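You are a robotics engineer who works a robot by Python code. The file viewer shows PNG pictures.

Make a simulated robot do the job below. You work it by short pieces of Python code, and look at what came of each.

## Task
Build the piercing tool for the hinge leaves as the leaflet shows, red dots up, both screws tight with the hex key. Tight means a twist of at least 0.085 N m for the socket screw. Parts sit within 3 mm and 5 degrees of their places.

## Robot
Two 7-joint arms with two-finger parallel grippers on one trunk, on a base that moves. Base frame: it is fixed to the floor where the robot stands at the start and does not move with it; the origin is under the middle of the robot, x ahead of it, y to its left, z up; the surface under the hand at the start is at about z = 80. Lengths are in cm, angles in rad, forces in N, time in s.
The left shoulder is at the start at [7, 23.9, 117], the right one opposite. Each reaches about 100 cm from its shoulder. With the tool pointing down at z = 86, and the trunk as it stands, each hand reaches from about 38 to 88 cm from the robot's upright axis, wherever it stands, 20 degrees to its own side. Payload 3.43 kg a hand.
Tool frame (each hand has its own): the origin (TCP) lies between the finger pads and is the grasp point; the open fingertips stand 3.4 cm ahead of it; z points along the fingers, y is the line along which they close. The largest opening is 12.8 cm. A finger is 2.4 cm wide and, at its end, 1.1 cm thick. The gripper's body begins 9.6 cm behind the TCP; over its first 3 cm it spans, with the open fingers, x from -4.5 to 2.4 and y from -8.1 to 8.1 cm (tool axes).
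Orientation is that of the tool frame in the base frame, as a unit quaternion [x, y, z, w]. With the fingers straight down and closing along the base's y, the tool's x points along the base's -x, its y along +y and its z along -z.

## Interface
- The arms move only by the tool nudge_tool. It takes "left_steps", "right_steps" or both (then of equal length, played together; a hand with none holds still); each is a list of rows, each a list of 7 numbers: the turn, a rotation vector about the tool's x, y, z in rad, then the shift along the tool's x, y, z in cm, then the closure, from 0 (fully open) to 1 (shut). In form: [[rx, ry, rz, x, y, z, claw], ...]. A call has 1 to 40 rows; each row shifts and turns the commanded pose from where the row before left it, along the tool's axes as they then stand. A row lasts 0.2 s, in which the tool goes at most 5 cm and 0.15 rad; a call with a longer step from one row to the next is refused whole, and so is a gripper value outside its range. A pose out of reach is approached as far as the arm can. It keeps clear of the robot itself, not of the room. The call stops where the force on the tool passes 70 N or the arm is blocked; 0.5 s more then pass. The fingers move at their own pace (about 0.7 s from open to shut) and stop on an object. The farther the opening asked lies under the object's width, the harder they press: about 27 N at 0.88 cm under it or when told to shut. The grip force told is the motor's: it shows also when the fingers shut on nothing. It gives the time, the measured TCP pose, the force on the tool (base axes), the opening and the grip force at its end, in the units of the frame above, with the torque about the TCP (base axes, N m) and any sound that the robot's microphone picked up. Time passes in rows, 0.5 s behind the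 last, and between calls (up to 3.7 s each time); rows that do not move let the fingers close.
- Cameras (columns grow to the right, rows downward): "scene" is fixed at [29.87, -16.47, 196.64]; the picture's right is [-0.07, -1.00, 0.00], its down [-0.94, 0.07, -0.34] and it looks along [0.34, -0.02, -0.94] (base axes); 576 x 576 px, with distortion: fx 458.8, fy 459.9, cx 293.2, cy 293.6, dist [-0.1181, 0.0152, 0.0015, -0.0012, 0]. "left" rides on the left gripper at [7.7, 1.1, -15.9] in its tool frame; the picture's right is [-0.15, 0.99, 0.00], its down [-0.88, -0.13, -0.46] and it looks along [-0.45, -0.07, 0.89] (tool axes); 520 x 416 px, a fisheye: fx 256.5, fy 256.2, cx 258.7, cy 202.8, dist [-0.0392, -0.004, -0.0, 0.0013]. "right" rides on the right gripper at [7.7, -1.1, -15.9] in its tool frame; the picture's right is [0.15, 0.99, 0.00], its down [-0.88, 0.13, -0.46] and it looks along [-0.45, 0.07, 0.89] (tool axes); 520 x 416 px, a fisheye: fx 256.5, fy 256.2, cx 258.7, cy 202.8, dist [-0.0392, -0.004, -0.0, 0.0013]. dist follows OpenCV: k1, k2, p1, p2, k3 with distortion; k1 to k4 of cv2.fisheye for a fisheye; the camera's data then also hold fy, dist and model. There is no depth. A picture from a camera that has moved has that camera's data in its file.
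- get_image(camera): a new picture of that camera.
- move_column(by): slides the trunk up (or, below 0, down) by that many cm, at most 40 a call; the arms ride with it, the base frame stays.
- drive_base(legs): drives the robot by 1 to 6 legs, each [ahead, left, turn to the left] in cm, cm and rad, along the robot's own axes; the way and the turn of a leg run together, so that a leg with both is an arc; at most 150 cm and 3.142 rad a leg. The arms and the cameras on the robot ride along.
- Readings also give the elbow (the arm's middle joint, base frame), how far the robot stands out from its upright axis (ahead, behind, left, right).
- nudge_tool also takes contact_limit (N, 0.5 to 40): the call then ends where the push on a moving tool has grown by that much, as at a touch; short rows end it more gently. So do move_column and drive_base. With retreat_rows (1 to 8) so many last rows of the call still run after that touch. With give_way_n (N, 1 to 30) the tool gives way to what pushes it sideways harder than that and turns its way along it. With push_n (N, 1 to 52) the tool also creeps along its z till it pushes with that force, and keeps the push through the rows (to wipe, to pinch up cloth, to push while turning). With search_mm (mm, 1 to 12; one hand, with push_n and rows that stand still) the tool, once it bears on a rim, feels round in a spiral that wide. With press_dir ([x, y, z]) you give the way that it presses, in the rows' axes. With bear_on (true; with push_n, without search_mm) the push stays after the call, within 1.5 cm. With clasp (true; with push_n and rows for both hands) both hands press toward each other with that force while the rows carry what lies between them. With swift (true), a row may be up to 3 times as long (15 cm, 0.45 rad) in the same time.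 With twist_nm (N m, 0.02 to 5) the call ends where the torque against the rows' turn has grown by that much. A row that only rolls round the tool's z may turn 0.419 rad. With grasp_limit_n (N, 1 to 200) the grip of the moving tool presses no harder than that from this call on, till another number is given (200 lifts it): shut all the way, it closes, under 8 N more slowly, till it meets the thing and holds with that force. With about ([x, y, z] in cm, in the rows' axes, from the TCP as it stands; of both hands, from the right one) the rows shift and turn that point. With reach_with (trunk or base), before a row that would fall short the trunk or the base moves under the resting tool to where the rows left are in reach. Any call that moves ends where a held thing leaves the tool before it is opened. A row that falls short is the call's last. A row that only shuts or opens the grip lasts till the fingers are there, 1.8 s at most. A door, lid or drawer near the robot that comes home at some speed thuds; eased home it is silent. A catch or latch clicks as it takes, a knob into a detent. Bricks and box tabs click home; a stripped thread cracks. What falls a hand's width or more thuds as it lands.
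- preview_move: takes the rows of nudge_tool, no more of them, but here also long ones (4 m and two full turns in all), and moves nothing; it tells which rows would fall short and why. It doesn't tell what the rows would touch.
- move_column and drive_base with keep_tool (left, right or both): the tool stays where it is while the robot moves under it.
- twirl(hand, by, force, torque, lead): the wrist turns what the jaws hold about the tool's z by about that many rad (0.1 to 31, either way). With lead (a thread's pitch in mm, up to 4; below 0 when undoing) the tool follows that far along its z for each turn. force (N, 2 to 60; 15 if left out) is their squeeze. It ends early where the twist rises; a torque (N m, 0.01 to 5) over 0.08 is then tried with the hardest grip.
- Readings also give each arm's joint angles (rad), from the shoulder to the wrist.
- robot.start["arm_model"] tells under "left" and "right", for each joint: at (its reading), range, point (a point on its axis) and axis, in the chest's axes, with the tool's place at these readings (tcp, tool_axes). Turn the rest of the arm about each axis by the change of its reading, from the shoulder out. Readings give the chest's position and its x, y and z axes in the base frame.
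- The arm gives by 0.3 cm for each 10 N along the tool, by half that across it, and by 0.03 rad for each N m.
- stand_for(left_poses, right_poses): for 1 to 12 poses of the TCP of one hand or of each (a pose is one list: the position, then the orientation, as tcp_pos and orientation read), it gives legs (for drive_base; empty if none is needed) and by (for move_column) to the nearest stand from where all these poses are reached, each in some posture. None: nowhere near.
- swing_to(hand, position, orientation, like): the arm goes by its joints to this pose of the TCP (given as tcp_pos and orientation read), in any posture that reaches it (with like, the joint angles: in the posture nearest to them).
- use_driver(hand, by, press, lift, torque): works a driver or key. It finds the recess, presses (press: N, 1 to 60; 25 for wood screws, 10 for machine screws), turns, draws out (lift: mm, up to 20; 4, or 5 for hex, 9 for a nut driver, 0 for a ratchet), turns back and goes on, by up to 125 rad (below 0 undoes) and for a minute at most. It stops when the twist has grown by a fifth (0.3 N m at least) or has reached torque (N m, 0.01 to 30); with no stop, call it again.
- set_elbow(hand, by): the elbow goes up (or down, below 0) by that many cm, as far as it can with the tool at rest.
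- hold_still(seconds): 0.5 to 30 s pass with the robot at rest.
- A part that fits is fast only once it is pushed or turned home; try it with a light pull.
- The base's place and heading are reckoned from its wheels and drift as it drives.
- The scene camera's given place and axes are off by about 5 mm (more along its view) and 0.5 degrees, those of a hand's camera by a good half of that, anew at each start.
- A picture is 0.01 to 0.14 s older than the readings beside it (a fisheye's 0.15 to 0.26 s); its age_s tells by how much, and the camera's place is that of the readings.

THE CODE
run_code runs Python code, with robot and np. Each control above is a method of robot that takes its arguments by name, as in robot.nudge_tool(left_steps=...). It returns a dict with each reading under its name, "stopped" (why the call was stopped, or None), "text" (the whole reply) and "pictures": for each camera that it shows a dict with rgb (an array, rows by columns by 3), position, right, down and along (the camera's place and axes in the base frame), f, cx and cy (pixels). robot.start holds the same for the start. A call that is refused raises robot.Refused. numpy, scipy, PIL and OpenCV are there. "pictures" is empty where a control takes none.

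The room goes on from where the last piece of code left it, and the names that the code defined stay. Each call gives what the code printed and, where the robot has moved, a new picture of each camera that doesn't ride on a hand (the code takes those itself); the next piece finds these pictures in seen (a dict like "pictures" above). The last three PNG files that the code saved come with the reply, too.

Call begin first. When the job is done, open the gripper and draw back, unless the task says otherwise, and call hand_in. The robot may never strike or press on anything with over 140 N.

Request:
begin()

```text
The code runs in /workdir/runs/start0.
t: 0.0
left_tcp_pos: [49.23, 17.51, 109.8]
left_orientation: [0.0, 1.0, 0.001, -0.001]
left_wrist_force: [0.1, -1.2, 0.4]
left_moment: [-0.01, 0.0, -0.01]
left_finger_gap: 12.82
left_gripper_force: 0.0
left_joint angles: [1.571, 0.641, -1.065, 2.072, -1.316, 2.009, -1.655]
left_elbow: [43.07, 47.44, 118.42]
right_tcp_pos: [48.23, -19.76, 106.94]
right_orientation: [0.0, 1.0, -0.001, -0.001]
right_wrist_force: [0.3, 0.3, -0.1]
right_moment: [-0.01, 0.03, 0.0]
right_finger_gap: 12.81
right_gripper_force: 0.1
right_joint angles: [1.499, 0.707, -1.047, 2.138, -1.353, 2.0, -1.677]
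right_elbow: [41.57, -49.51, 116.09]
trunk travel left (down, up): [-65.0, 29.0]
robot x, y, heading: [-0.07, 0.18, 0.002]
stands out: [54.1, 29.9, 55.4, 57.9]
chest position: [0.55, -0.02, 116.99]
chest axes: [[1.0, 0.0, -0.0041], [0.0, 1.0, 0.0001], [0.0041, -0.0001, 1.0]]
at 0 s; pictures: scene
```

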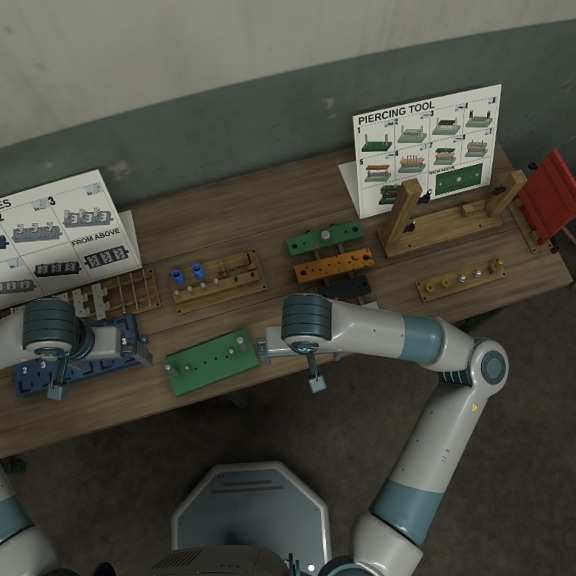

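```python
import numpy as np, cv2, os
from PIL import Image
print(robot.start.keys())
print(robot.start['text'])
print(robot.start['arm_model'])
for c in ['scene','left','right']:
    r=robot.get_image(camera=c)
    p=r['pictures'][c]
    print(c,{k:v for k,v in p.items() if k!='rgb'})
    im=Image.fromarray(p['rgb'])
    im=im.resize((im.width*2,im.height*2),Image.LANCZOS)
    im.save(f'{c}.png')
print(os.getcwd())
```

```text
dict_keys(['stopped', 'text', 't', 'left_tcp_pos', 'left_orientation', 'left_wrist_force', 'left_moment', 'left_finger_gap', 'left_gripper_force', 'left_joint angles', 'left_elbow', 'right_tcp_pos', 'right_orientation', 'right_wrist_force', 'right_moment', 'right_finger_gap', 'right_gripper_force', 'right_joint angles', 'right_elbow', 'trunk travel left (down, up)', 'robot x, y, heading', 'stands out', 'chest position', 'chest axes', 'pictures', 'arm_model'])
t: 0.0
left_tcp_pos: [49.23, 17.51, 109.8]
left_orientation: [0.0, 1.0, 0.001, -0.001]
left_wrist_force: [0.1, -1.2, 0.4]
left_moment: [-0.01, 0.0, -0.01]
left_finger_gap: 12.82
left_gripper_force: 0.0
left_joint angles: [1.571, 0.641, -1.065, 2.072, -1.316, 2.009, -1.655]
left_elbow: [43.07, 47.44, 118.42]
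right_tcp_pos: [48.23, -19.76, 106.94]
right_orientation: [0.0, 1.0, -0.001, -0.001]
right_wrist_force: [0.3, 0.3, -0.1]
right_moment: [-0.01, 0.03, 0.0]
right_finger_gap: 12.81
right_gripper_force: 0.1
right_joint angles: [1.499, 0.707, -1.047, 2.138, -1.353, 2.0, -1.677]
right_elbow: [41.57, -49.51, 116.09]
trunk travel left (down, up): [-65.0, 29.0]
robot x, y, heading: [-0.07, 0.18, 0.002]
stands out: [54.1, 29.9, 55.4, 57.9]
chest position: [0.55, -0.02, 116.99]
chest axes: [[1.0, 0.0, -0.0041], [0.0, 1.0, 0.0001], [0.0041, -0.0001, 1.0]]
{'left': {'at': [1.5701, 0.64141, -1.065, 2.07153, -1.31511, 2.00957, -1.65457], 'range': [[-1.15192, 2.96706], [-0.40143, 2.56563], [-2.56563, 2.56563], [0.03491, 2.51327], [-2.86234, 2.86234], [-2.00713, 2.00713], [-3.00197, 3.00197]], 'point': [[6.52, 16.34, 0.06], [6.52, 23.96, 0.06], [16.82, 31.65, 0.09], [42.55, 47.3, 1.76], [46.45, 38.2, 7.11], [48.12, 17.55, 16.85], [48.16, 17.55, 11.35]], 'axis': [[0.0, -1.0, 0.0001], [-0.0033, 0.0001, 1.0], [-0.8013, -0.5983, -0.0026], [0.2928, -0.3883, -0.8738], [-0.0731, 0.9021, -0.4254], [0.9964, 0.0841, 0.0071], [-0.0072, 0.0, 1.0]], 'slides': [False, False, False, False, False, False, False], 'tcp': [48.29, 17.55, -6.75], 'tool_axes': [[-1.0, -0.0003, -0.0072], [-0.0003, 1.0, 0.0], [0.0072, 0.0, -1.0]]}, 'right': {'at': [1.49854, 0.70703, -1.04685, 2.13785, -1.35263, 1.9998, -1.67796], 'range': [[-1.15192, 2.96706], [-0.40143, 2.56563], [-2.56563, 2.56563], [0.03491, 2.51327], [-2.86234, 2.86234], [-2.00713, 2.00713], [-3.00197, 3.00197]], 'point': [[6.52, -16.32, 0.06], [6.52, -23.93, 0.07], [16.27, -32.28, -0.6], [40.96, -49.61, -0.65], [45.11, -40.5, 4.5], [47.27, -19.8, 14.03], [47.31, -19.81, 8.53]], 'axis': [[0.0, -1.0, 0.0001], [-0.0681, -0.0001, -0.9977], [0.7586, -0.6495, -0.0517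], [-0.2652, -0.3803, 0.886], [0.0945, 0.9043, 0.4164], [-0.9942, 0.1072, -0.0072], [0.0072, -0.0003, -1.0]], 'slides': [False, False, False, False, False, False, False], 'tcp': [47.44, -19.81, -9.56], 'tool_axes': [[-1.0, 0.0003, -0.0072], [0.0003, 1.0, -0.0003], [0.0072, -0.0003, -1.0]]}}
scene {'position': array([ 29.87, -16.47, 196.64]), 'right': array([-0.0724, -0.9974,  0.    ]), 'down': array([-0.9369,  0.068 , -0.3429]), 'along': array([ 0.342 , -0.0248, -0.9394]), 'f': 458.8, 'cx': 293.2, 'cy': 293.6, 'fy': 459.9, 'dist': array([-0.1181,  0.0152,  0.0015, -0.0012,  0.    ]), 'model': 'radial', 'age_s': 0.057}
left {'position': array([ 41.4 ,  18.54, 125.72]), 'right': array([1.452e-01, 9.894e-01, 1.000e-04]), 'down': array([ 0.8812, -0.1293,  0.4547]), 'along': array([ 0.4498, -0.0659, -0.8907]), 'f': 256.5, 'cx': 258.7, 'cy': 202.8, 'fy': 256.2, 'dist': array([-0.0392, -0.004 , -0.    ,  0.0013]), 'model': 'fisheye', 'age_s': 0.206}
right {'position': array([ 40.54, -20.92, 122.89]), 'right': array([-1.457e-01,  9.894e-01, -1.000e-04]), 'down': array([0.8812, 0.1298, 0.4544]), 'along': array([ 0.4496,  0.0662, -0.8908]), 'f': 256.5, 'cx': 258.7, 'cy': 202.8, 'fy': 256.2, 'dist': array([-0.0392, -0.004 , -0.    ,  0.0013]), 'model': 'fisheye', 'age_s': 0.177}
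/workdir/runs/start0
at 0 s; pictures: scene.png, left.png, right.png
```

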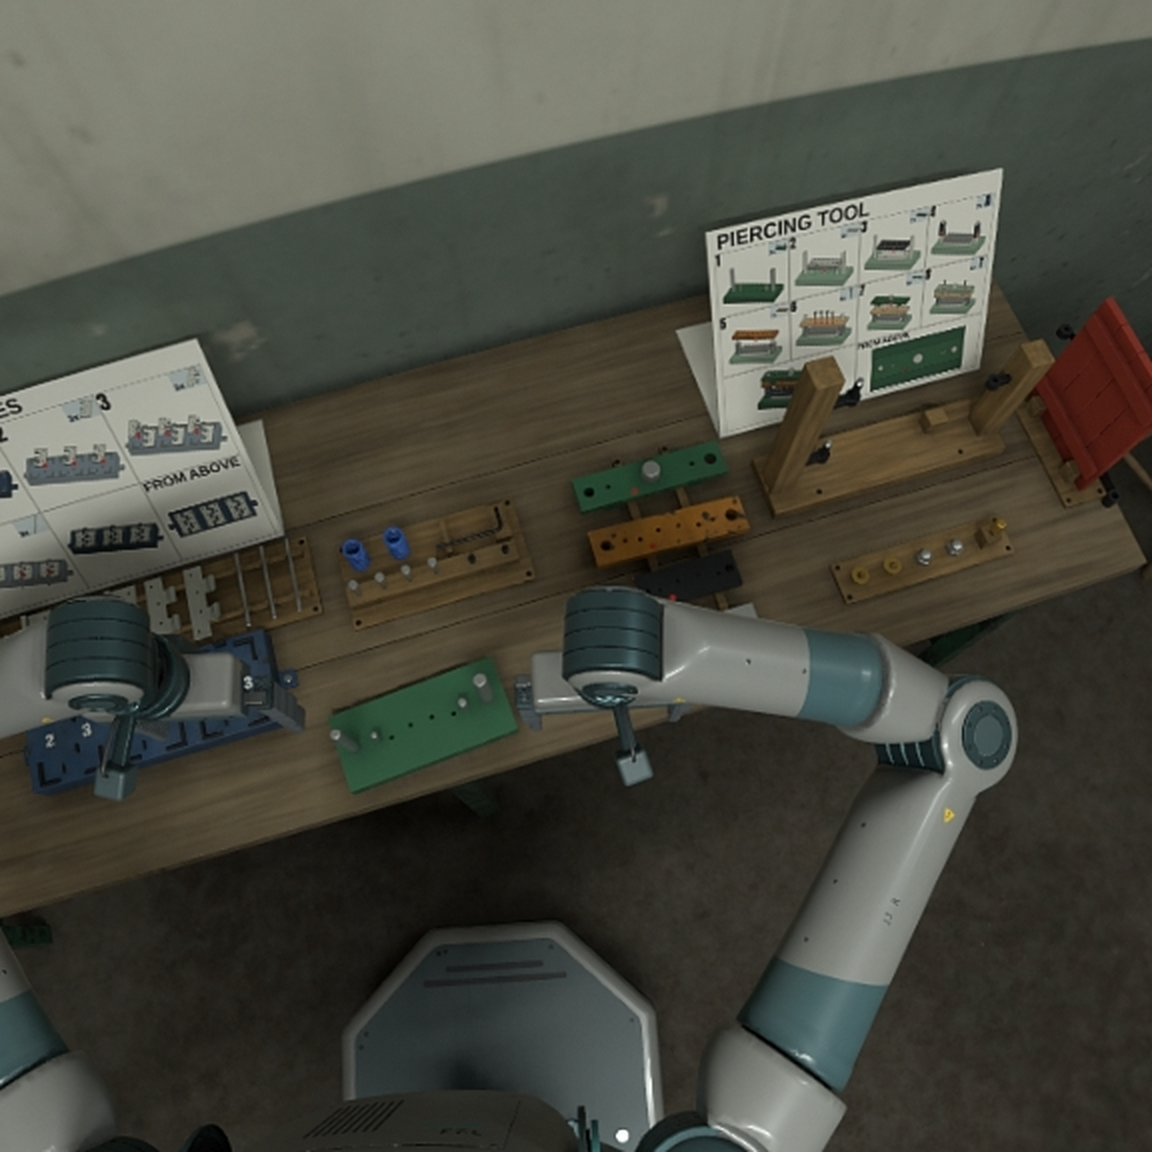

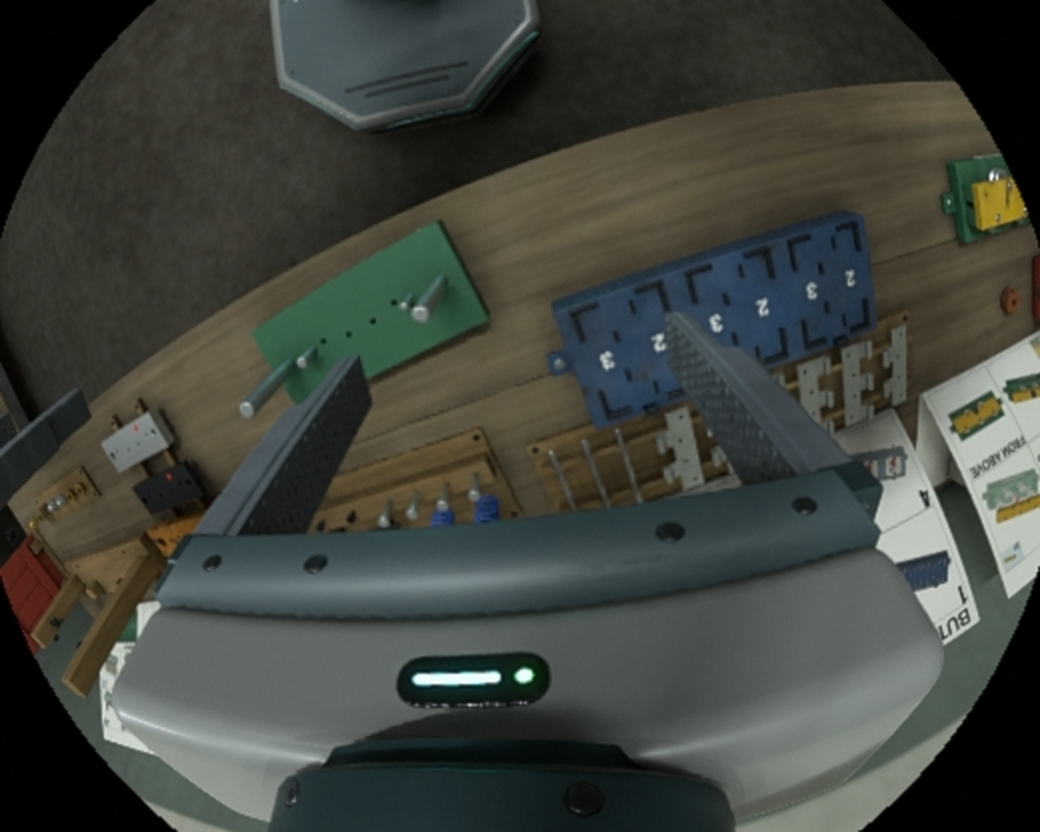

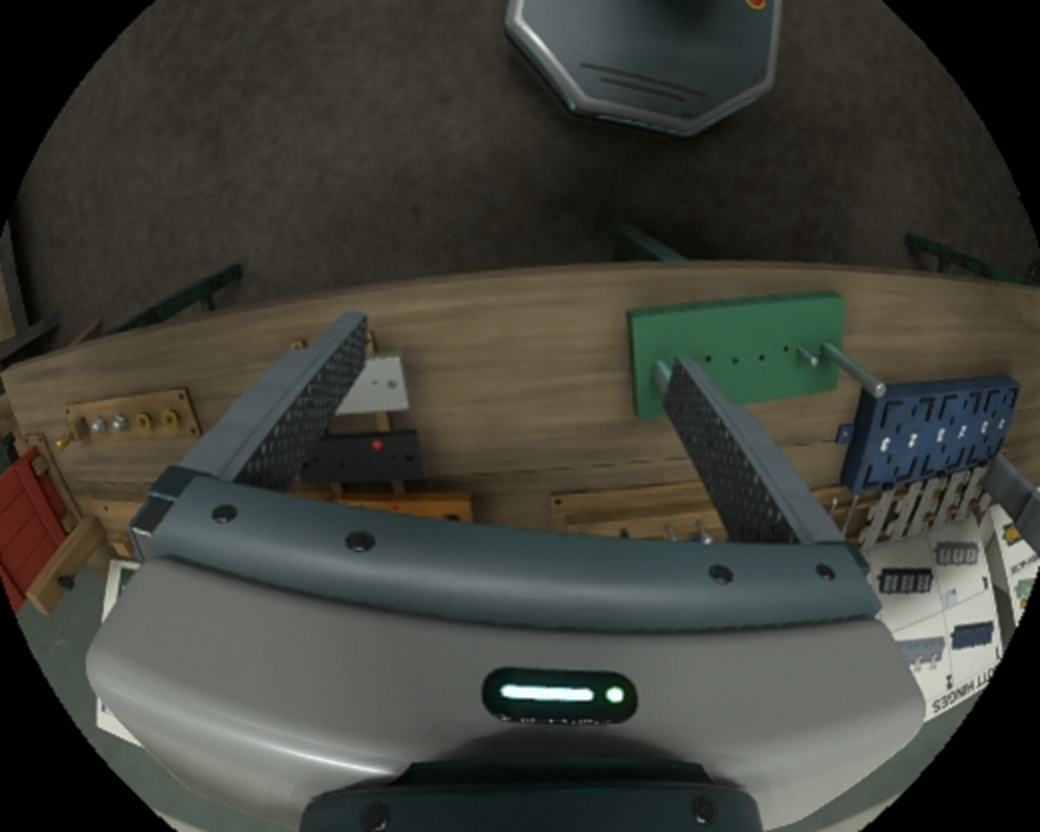

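```python
import numpy as np, cv2, pickle, time
from PIL import Image, ImageDraw
from scipy.spatial.transform import Rotation as Rot
np.set_printoptions(precision=3,suppress=True,linewidth=160)
def Kof(p): return np.array([[p['f'],0,p['cx']],[0,p['fy'],p['cy']],[0,0,1.]])
def Rof(p):
    M=np.array([p['right'],p['down'],p['along']]).T
    u,s,vt=np.linalg.svd(M); return u@vt
def ray(p,uv):
    uv=np.array(uv,float).reshape(-1,1,2)
    if p['model']=='fisheye':
        q=(uv.reshape(-1,2)-[p['cx'],p['cy']])/[p['f'],p['fy']]
        td=np.linalg.norm(q,axis=1); th=td.copy(); k=p['dist']
        for _ in range(20):
            f=th*(1+k[0]*th**2+k[1]*th**4+k[2]*th**6+k[3]*th**8)-td
            df=1+3*k[0]*th**2+5*k[1]*th**4+7*k[2]*th**6+9*k[3]*th**8
            th-=f/df
        d=np.c_[q/np.maximum(td,1e-9)[:,None]*np.sin(th)[:,None],np.cos(th)]
    else:
        n=cv2.undistortPointsIter(uv,Kof(p),np.array(p['dist']),None,None,(cv2.TERM_CRITERIA_COUNT,50,0)).reshape(-1,2)
        d=np.c_[n,np.ones(len(n))]
    d=d@Rof(p).T
    return d/np.linalg.norm(d,axis=1)[:,None]
def onz(p,uv,z):
    d=ray(p,uv); t=(z-p['position'][2])/d[:,2]
    return np.squeeze(p['position']+d*t[:,None])
def proj(p,X):
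    X=np.array(X,float).reshape(-1,3)
    c=(X-p['position'])@Rof(p)
    k=p['dist']
    if p['model']=='fisheye':
        r=np.hypot(c[:,0],c[:,1]); th=np.arctan2(r,c[:,2])
        td=th*(1+k[0]*th**2+k[1]*th**4+k[2]*th**6+k[3]*th**8)
        q=c[:,:2]/np.maximum(r,1e-9)[:,None]*td[:,None]
    else:
        x=c[:,0]/c[:,2];y=c[:,1]/c[:,2];r2=x*x+y*y
        f=1+k[0]*r2+k[1]*r2*r2+k[4]*r2**3
        q=np.c_[x*f+2*k[2]*x*y+k[3]*(r2+2*x*x), y*f+k[2]*(r2+2*y*y)+2*k[3]*x*y]
    return q*[p['f'],p['fy']]+[p['cx'],p['cy']]
def tri(obs):
    A=np.zeros((3,3));b=np.zeros(3)
    for p,uv in obs:
        d=ray(p,uv)[0];M=np.eye(3)-np.outer(d,d);A+=M;b+=M@p['position']
    X=np.linalg.solve(A,b)
    return X,[np.round(proj(p,X)[0]-uv,1) for p,uv in obs]
def snap(c):
    r=robot.get_image(camera=c); return r['pictures'][c]
def crop(p,box,s,name):
    im=Image.fromarray(p['rgb']).crop(box); im=im.resize((im.width*s,im.height*s),Image.BICUBIC); im.save(name)
S0=snap('scene'); L0=snap('left'); R0=snap('right')
for n,uv in dict(edgeL=(0,458),edgeR=(572,283),backR=(498,143),leafL=(361,218),leafR=(490,184),g1=(176,396),g2=(259,365),greenTop=(325,237),orange=(333,265),black=(345,287),rack1=(178,315),rack2=(268,290),post1=(392,250),post2=(493,215)).items():
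    print(n,onz(S0,uv,80))
crop(S0,(340,75,520,230),6,'a.png')
crop(S0,(160,210,400,400),5,'b.png')
print(robot.get_image(camera='left').keys())
```

```text
edgeL [33.643 57.765 80.   ]
edgeR [ 69.849 -99.566  80.   ]
backR [118.999 -89.116  80.   ]
leafL [ 94.142 -40.854  80.   ]
leafR [103.649 -82.432  80.   ]
g1 [47.04  12.023 80.   ]
g2 [53.553 -9.386 80.   ]
greenTop [ 88.725 -29.806  80.   ]
orange [ 79.942 -31.175  80.   ]
black [ 73.221 -33.773  80.   ]
rack1 [68.508 11.668 80.   ]
rack2 [ 73.866 -12.803  80.   ]
post1 [ 83.372 -48.346  80.   ]
post2 [ 92.857 -80.702  80.   ]
dict_keys(['stopped', 'text', 'taken', 'pictures'])
at 0 s; pictures: a.png, b.png
```

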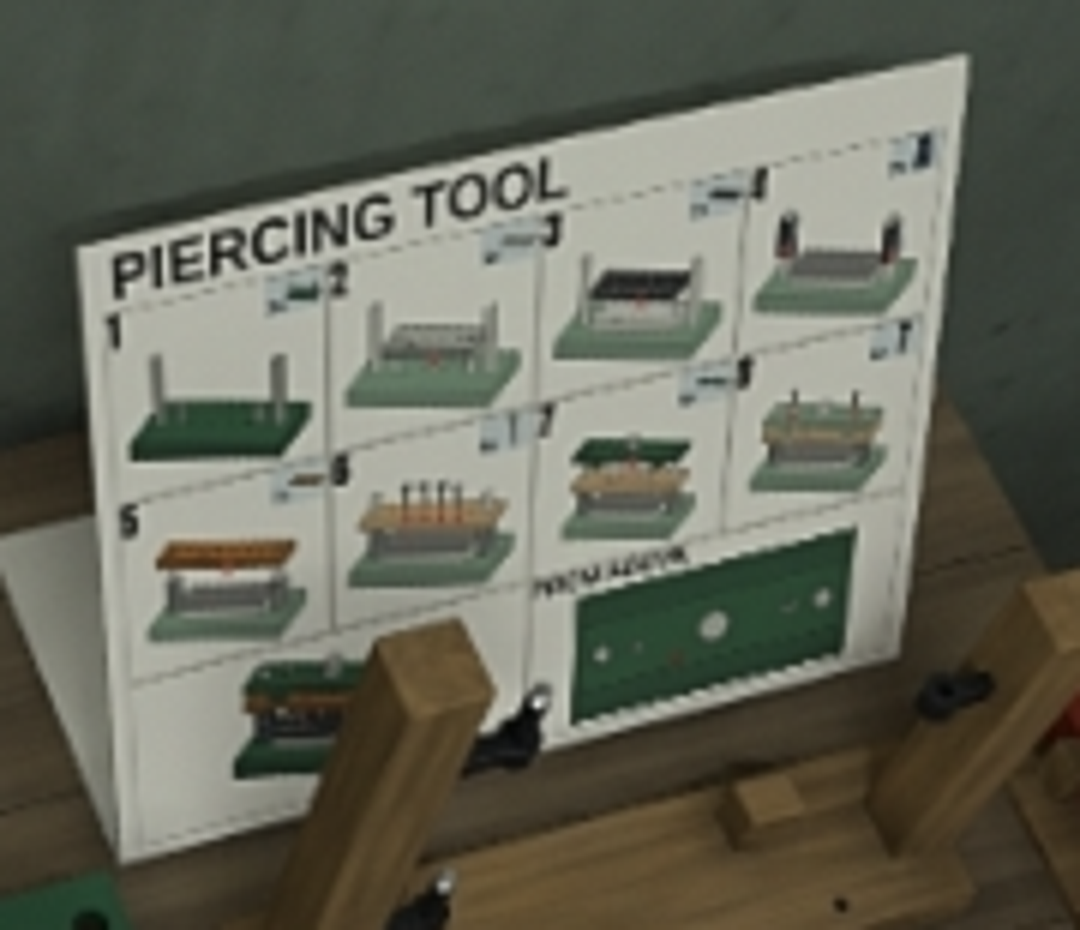

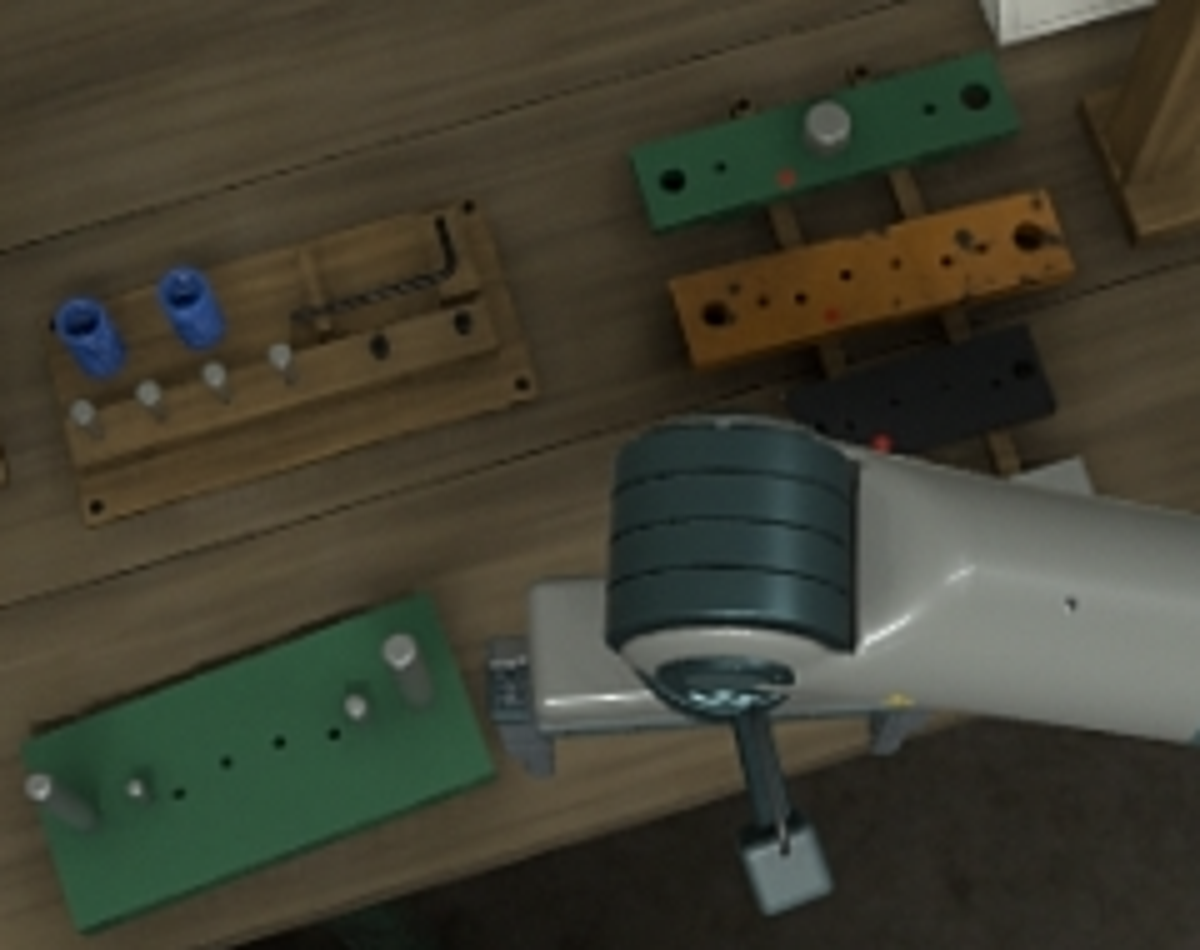

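```python
ST=dict(robot.start)
GR={'left':0.0,'right':0.0}
def upd(r):
    for k,v in r.items():
        if k!='pictures': ST[k]=v
    return r
def pose(h): return np.array(ST[h+'_tcp_pos'],float),Rot.from_quat(ST[h+'_orientation'])
def rows_to(p0,R0,p1,R1,g,step=3.0,astep=0.12,nmin=1):
    p1=np.array(p1,float)
    rv=(R0.inv()*R1).as_rotvec()
    n=int(max(nmin,np.ceil(np.linalg.norm(p1-p0)/step),np.ceil(np.linalg.norm(rv)/astep)))
    rows=[];R=R0
    for i in range(n):
        d=R.inv().apply((p1-p0)/n)
        rows.append([*map(float,rv/n),*map(float,d),float(g)])
        R=R*Rot.from_rotvec(rv/n)
    return rows
def brief(h,r=None):
    p,R=pose(h)
    print(h,'t',ST['t'],'p',p,'z',R.apply([0,0,1]),'yawx',round(np.degrees(np.arctan2(*(-R.apply([1,0,0]))[[1,0]])),2),'F',ST[h+'_wrist_force'],'M',ST[h+'_moment'],'gap',ST[h+'_finger_gap'],'gf',ST[h+'_gripper_force'],'stop',ST['stopped'])
def nud(h,rows,**kw):
    r=robot.nudge_tool(**{h+'_steps':rows},**kw); upd(r); return r
def goto(h,p1,R1=None,g=None,step=3.0,astep=0.12,show=True,**kw):
    p0,R0=pose(h)
    if R1 is None: R1=R0
    if g is not None: GR[h]=g
    rows=rows_to(p0,R0,p1,R1,GR[h],step,astep)
    for i in range(0,len(rows),40):
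        r=nud(h,rows[i:i+40],**kw)
        if r['stopped']: break
    if show: brief(h)
    return r
def prev(h,p1,R1):
    p0,R0=pose(h)
    rows=rows_to(p0,R0,p1,R1,GR[h],5,0.15)
    return robot.preview_move(**{h+'_steps':rows})['text']
def down(yaw,pitch=0):
    # fingers down; yaw about base z (deg); pitch>0 tips the fingers forward
    return Rot.from_euler('z',yaw,degrees=True)*Rot.from_euler('y',-pitch,degrees=True)*Rot.from_quat([0,1,0,0])
print(down(0,30).apply([0,0,1]))
print(prev('right',[70,-55,118],down(5,40)))
```

```text
[ 0.5    0.    -0.866]
every row is in reach
at 0 s; pictures: scene
```

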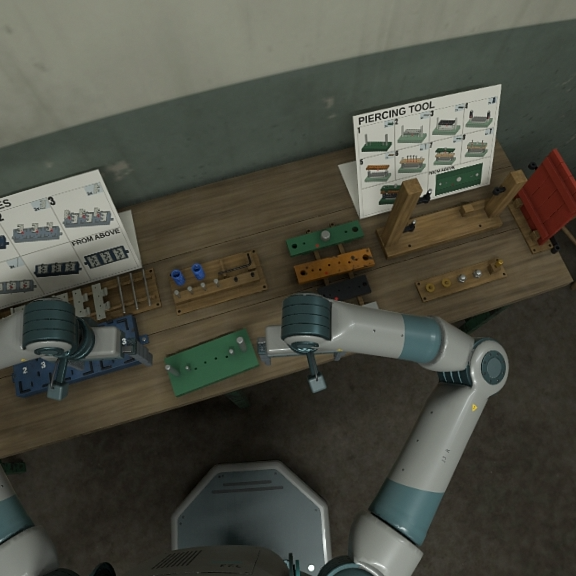

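```python
r=goto('right',[70,-55,118],down(5,45))
print(r['text'])
P1=snap('right')
def save(p,name,s=2,rot=False):
    im=Image.fromarray(p['rgb']); im=im.resize((im.width*s,im.height*s),Image.BICUBIC)
    if rot: im=im.rotate(180)
    im.save(name)
save(P1,'a.png')
S1=snap('scene'); crop(S1,(160,210,400,400),5,'b.png')
```

```text
right t 4.5 p [ 69.79 -54.92 117.84] z [ 0.702  0.061 -0.709] yawx 4.78 F [0.4, 0.4, 0.8] M [0.01, 0.04, -0.02] gap 12.81 gf 0.1 stop None
t: 4.5
left_tcp_pos: [49.27, 17.31, 109.77]
left_orientation: [0.0, 1.0, 0.001, -0.001]
left_wrist_force: [-0.2, -0.2, -0.7]
left_moment: [-0.01, -0.02, -0.01]
left_finger_gap: 12.82
left_gripper_force: 0.1
left_joint angles: [1.557, 0.644, -1.07, 2.077, -1.328, 2.002, -1.658]
left_elbow: [43.04, 47.39, 118.63]
right_tcp_pos: [69.79, -54.92, 117.84]
right_orientation: [-0.039, 0.924, 0.017, 0.381]
right_wrist_force: [0.4, 0.4, 0.8]
right_moment: [0.01, 0.04, -0.02]
right_finger_gap: 12.81
right_gripper_force: 0.1
right_joint angles: [1.583, 1.241, -1.105, 1.59, -1.752, 1.283, -2.896]
right_elbow: [23.77, -63.51, 119.48]
right joints allow a turn about the tool's z of: [5.934, 0.0]
trunk travel left (down, up): [-65.0, 29.0]
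robot x, y, heading: [-0.07, 0.18, 0.002]
stands out: [73.7, 29.9, 55.4, 70.9]
chest position: [0.43, -0.06, 117.7]
chest axes: [[1.0, 0.0, -0.0038], [0.0, 1.0, 0.0011], [0.0038, -0.0011, 1.0]]
at 4 s; pictures: scene, a.png, b.png
```

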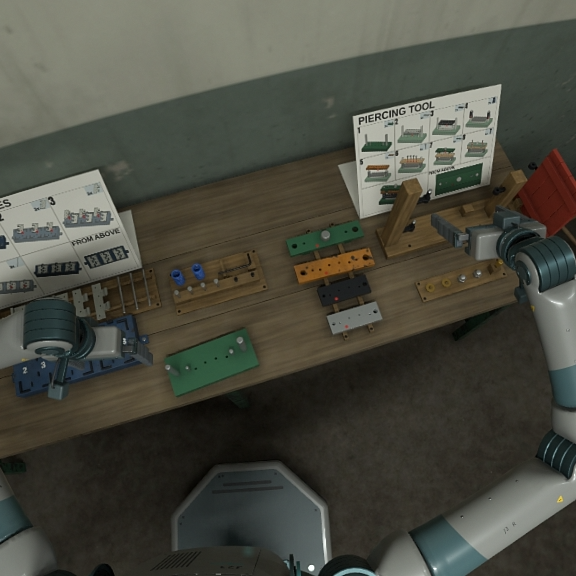

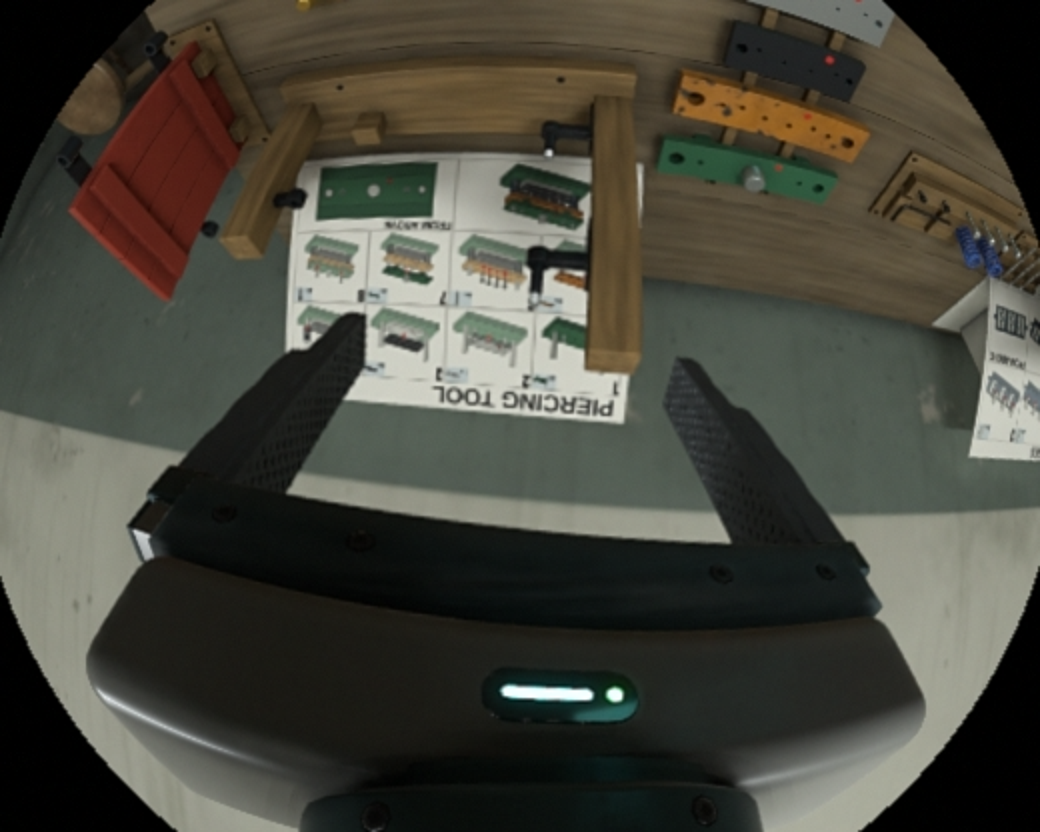

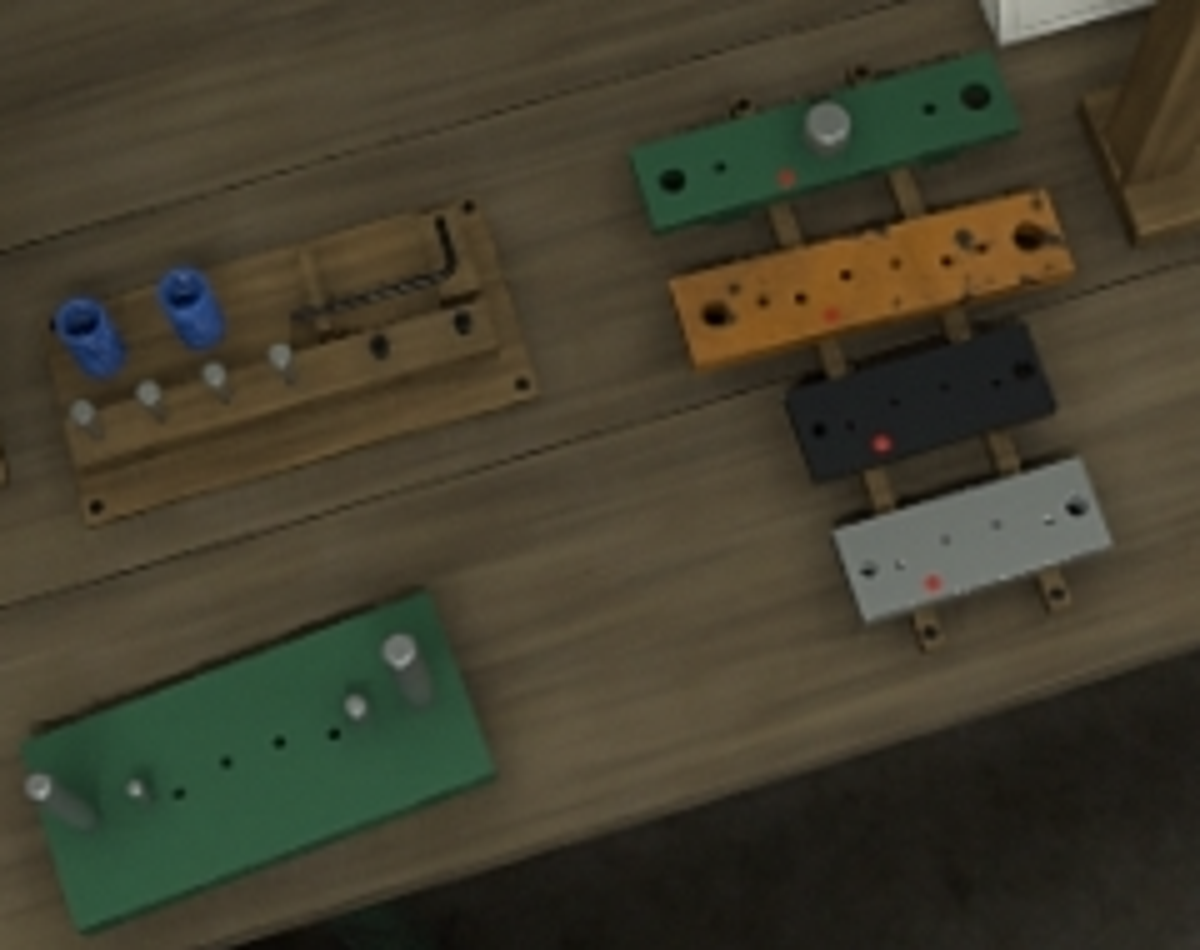

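```python
for n,a,b in [('leafTL',(353,116),(624/2,423/2)),('leafBL',(360.5,218.5),(643/2,165/2)),('post1 top FL',(407.5,193.5),(640/2,352/2)),('post1 top FR',(422,190.5),(587/2,350/2)),('post2top',(517,183),(250/2,240/2)),('knob',(325.5,234),(752/2,178/2)),('reddot black',(336.3,298.7),(829/2,60/2))]:
    print(n,tri([(S1,a),(P1,b)]))
print(P1['position'])
print(prev('right',[90,-63,113],down(10,45)))
print(prev('right',[92,-63,110],down(0,55)))
```

```text
leafTL (array([107.996, -36.527, 106.277]), [array([-2.4,  2.7]), array([-3.,  2.])])
leafBL (array([ 92.86 , -40.139,  80.173]), [array([-1.3,  3.2]), array([-2.7,  3. ])])
post1 top FL (array([ 82.842, -45.379, 109.366]), [array([-2.2,  2.7]), array([-4.4,  3.3])])
post1 top FR (array([ 83.519, -48.843, 109.513]), [array([-1.9,  2. ]), array([-3.7,  2.5])])
post2top (array([ 91.244, -78.187,  99.549]), [array([-2.2,  0.3]), array([-2.8,  0.6])])
knob (array([ 86.859, -29.296,  83.1  ]), [array([-1.,  4.]), array([-2.9,  3.6])])
reddot black (array([ 68.256, -30.67 ,  82.796]), [array([0.2, 2.9]), array([-1.5,  3.2])])
[ 53.47 -57.43 123.67]
right hand would fall short: row 2, 3, 4, 5 (row 2: joint 7 at its end (1 is at the shoulder); short by 4.2 cm and 0.017 rad; no clear posture reaches the last pose from here; it does with the base 7.1 cm ahead and -7.1 to the left; it does with the tool turned by [-0.192, -0.401, -0.262] rad about the base axes; with reach_with the robot looks for a place from which the rows are in reach)
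right hand would fall short: row 3, 4, 5 (row 3: joint 7 at its end (1 is at the shoulder); short by 4.1 cm and 0.035 rad; another posture of the arm reaches the last pose; with reach_with the robot looks for a place from which the rows are in reach)
at 4 s; pictures: scene
```

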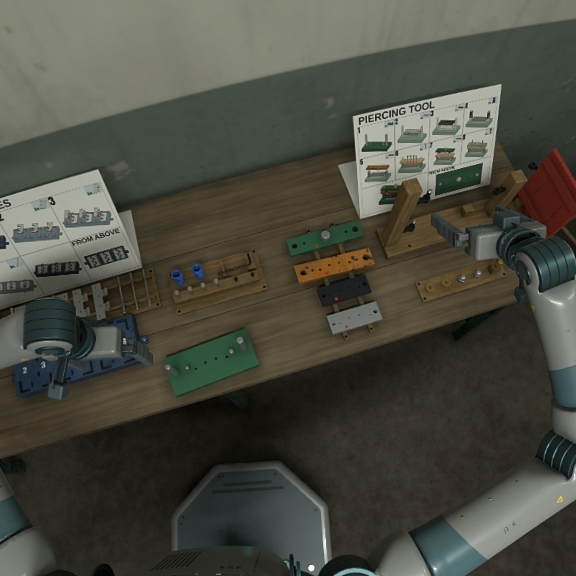

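```python
flip=Rot.from_euler('z',np.pi)
p,R=pose('right')
r=nud('right',[[0,0,np.pi/12,0,0,0,0]]*12); brief('right'); print(ST['right_joint angles'])
for P,Rr in [([90,-63,116],down(10,65)*flip),([95,-62,114],down(10,70)*flip),([98,-62,113],down(5,70)*flip)]:
    print(prev('right',P,Rr))
P2=snap('right'); save(P2,'a.png')
```

```text
right t 7.4 p [ 69.89 -55.05 117.98] z [ 0.705  0.065 -0.706] yawx -174.97 F [-0.6, 0.0, 0.0] M [0.01, 0.03, 0.0] gap 12.81 gf 0.1 stop None
[1.452, 1.218, -0.927, 1.59, -1.796, 1.335, 0.232]
every row is in reach
right hand would fall short: row 6 (row 6: the arm is stretched; short by 2.0 cm and 0.035 rad; no clear posture reaches the last pose from here; it does with the base 10.0 cm ahead and 0.0 to the left; with reach_with the robot looks for a place from which the rows are in reach)
right hand would fall short: row 6 (row 6: the arm is stretched; short by 3.8 cm and 0.052 rad; no clear posture reaches the last pose from here; it does with the base 10.0 cm ahead and 0.0 to the left; with reach_with the robot looks for a place from which the rows are in reach)
at 7 s; pictures: scene, a.png
```

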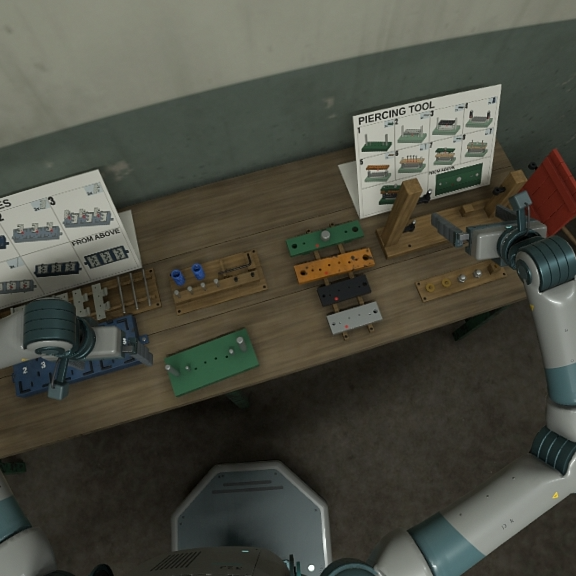

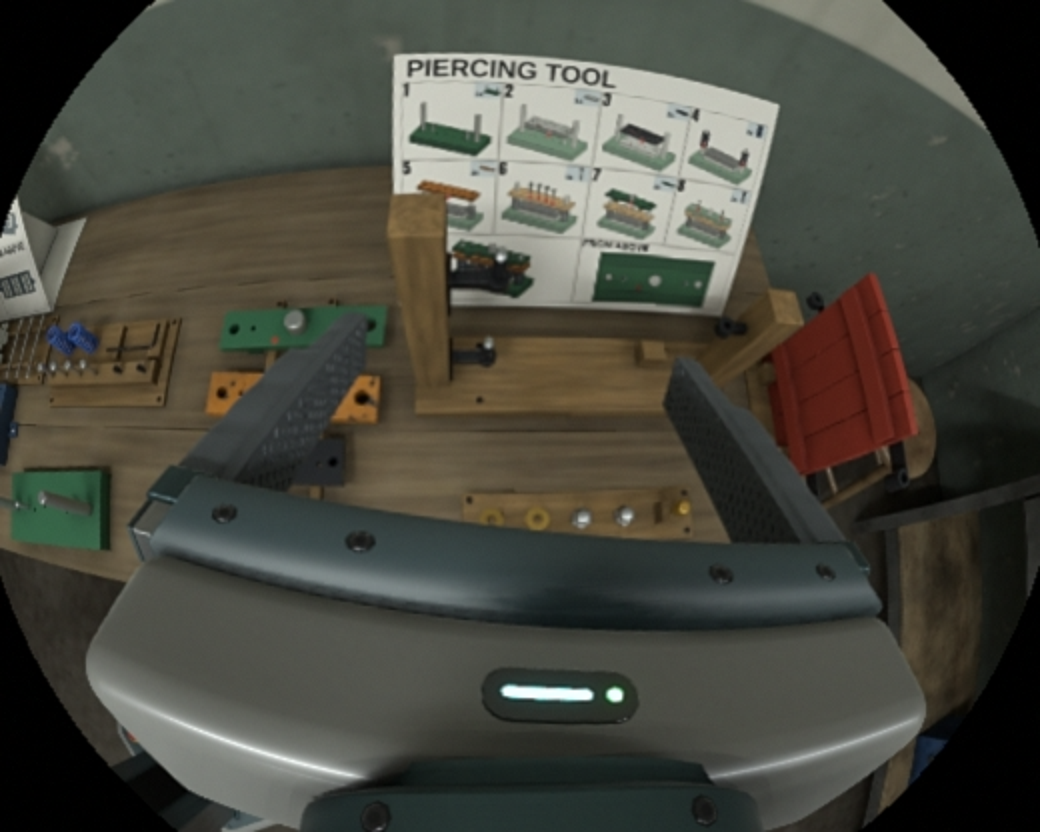

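```python
r=upd(robot.drive_base(legs=[[8,-5,0]])); print(r['text'])
print(prev('right',[97,-62,113],down(8,70)*flip))
```

```text
t: 9.3
left_tcp_pos: [57.29, 12.28, 109.72]
left_orientation: [-0.001, 1.0, 0.001, -0.001]
left_wrist_force: [0.5, -0.8, -0.1]
left_moment: [0.03, -0.03, 0.01]
left_finger_gap: 12.82
left_gripper_force: 0.0
left_joint angles: [1.55, 0.648, -1.072, 2.082, -1.335, 1.998, -1.658]
left_elbow: [51.05, 42.52, 118.76]
right_tcp_pos: [78.15, -59.91, 118.05]
right_orientation: [0.923, 0.041, 0.383, -0.018]
right_wrist_force: [-0.7, -0.1, 1.3]
right_moment: [-0.02, 0.02, 0.0]
right_finger_gap: 12.81
right_gripper_force: 0.0
right_joint angles: [1.452, 1.216, -0.927, 1.588, -1.796, 1.335, 0.232]
right_elbow: [32.46, -68.43, 118.19]
trunk travel left (down, up): [-66.1, 27.9]
robot x, y, heading: [7.99, -4.91, 0.004]
stands out: [73.7, 29.9, 55.5, 70.8]
chest position: [8.6, -5.18, 118.03]
chest axes: [[1.0, 0.0012, -0.0033], [-0.0012, 1.0, 0.0009], [0.0033, -0.0009, 1.0]]
every row is in reach
at 9 s; pictures: scene
```

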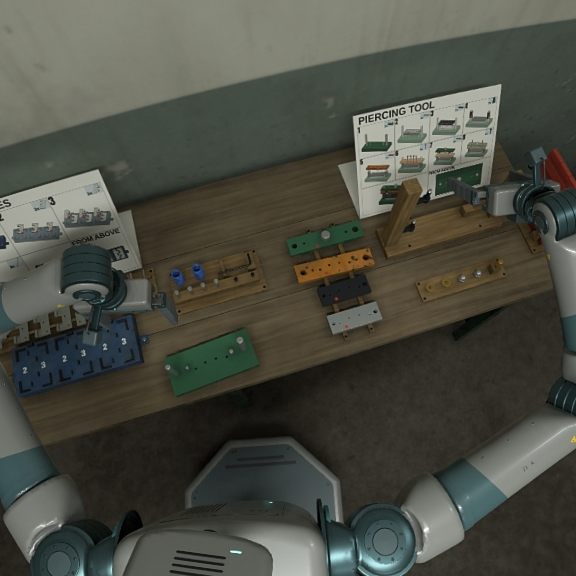

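```python
print(tri([(S1,(429.5,191.5)),(P2,(500/2,257/2))]))
r=goto('right',[99,-63.5,111],down(8,78)*flip,step=2)
P3=snap('right'); save(P3,'a.png')
```

```text
(array([ 85.233, -52.421, 105.331]), [array([-0.4,  3.7]), array([ 2. , -5.7])])
right t 12.4 p [ 98.78 -63.75 110.92] z [ 0.968  0.136 -0.21 ] yawx -172.93 F [-0.6, 0.1, -0.4] M [-0.03, 0.03, -0.02] gap 12.81 gf 0.0 stop None
at 12 s; pictures: scene, a.png
```

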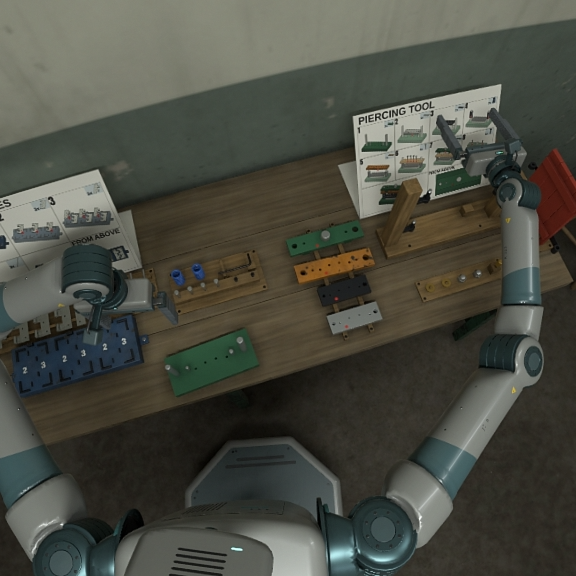

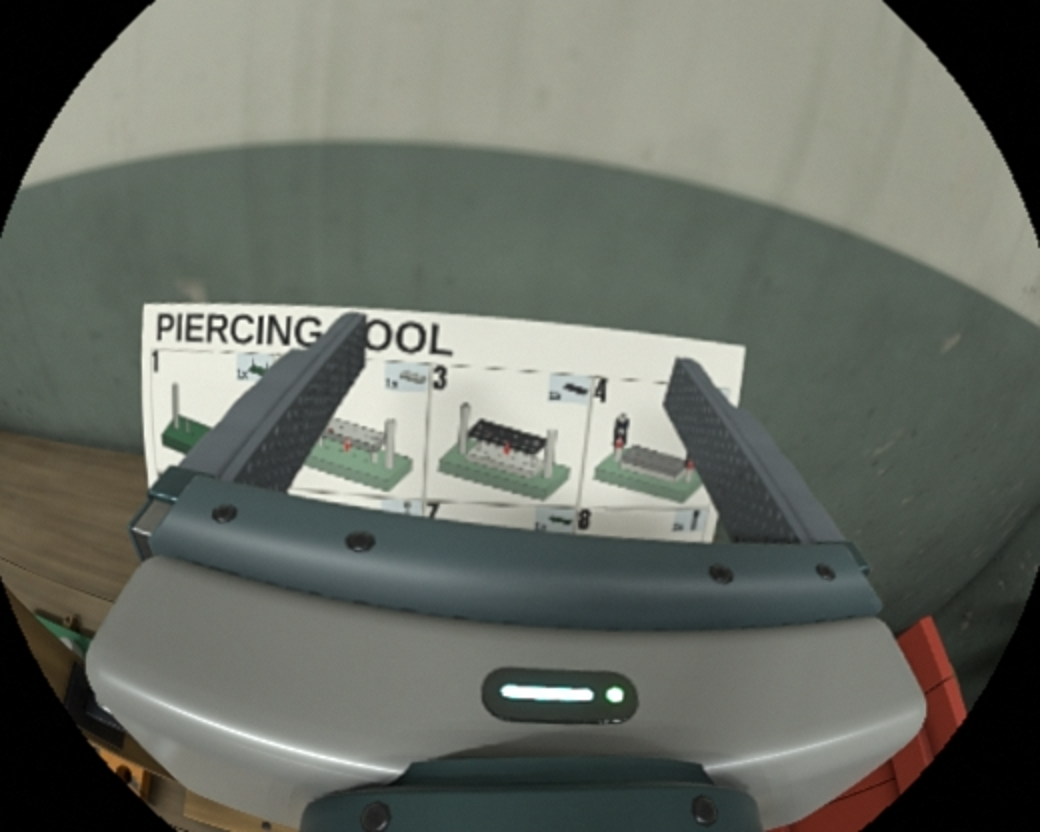

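```python
r=goto('right',[94,-64.5,104.5],down(8,47)*flip,step=1.5,astep=0.08)
P4=snap('right'); save(P4,'a.png')
def avg(c,n=6):
    ps=[snap(c) for _ in range(n)]
    p=dict(ps[-1]); p['rgb']=np.mean([q['rgb'].astype(float) for q in ps],0).round().astype(np.uint8); return p
P4=avg('right')
crop(P4,(60,20,260,230),5,'b.png'); crop(P4,(200,20,400,230),5,'c.png')
```

```text
right t 14.4 p [ 94.3  -64.5  104.36] z [ 0.724  0.103 -0.682] yawx -171.86 F [-0.3, 0.7, -0.4] M [-0.04, 0.01, 0.0] gap 12.81 gf 0.0 stop None
at 14 s; pictures: scene, a.png, b.png, c.png
```

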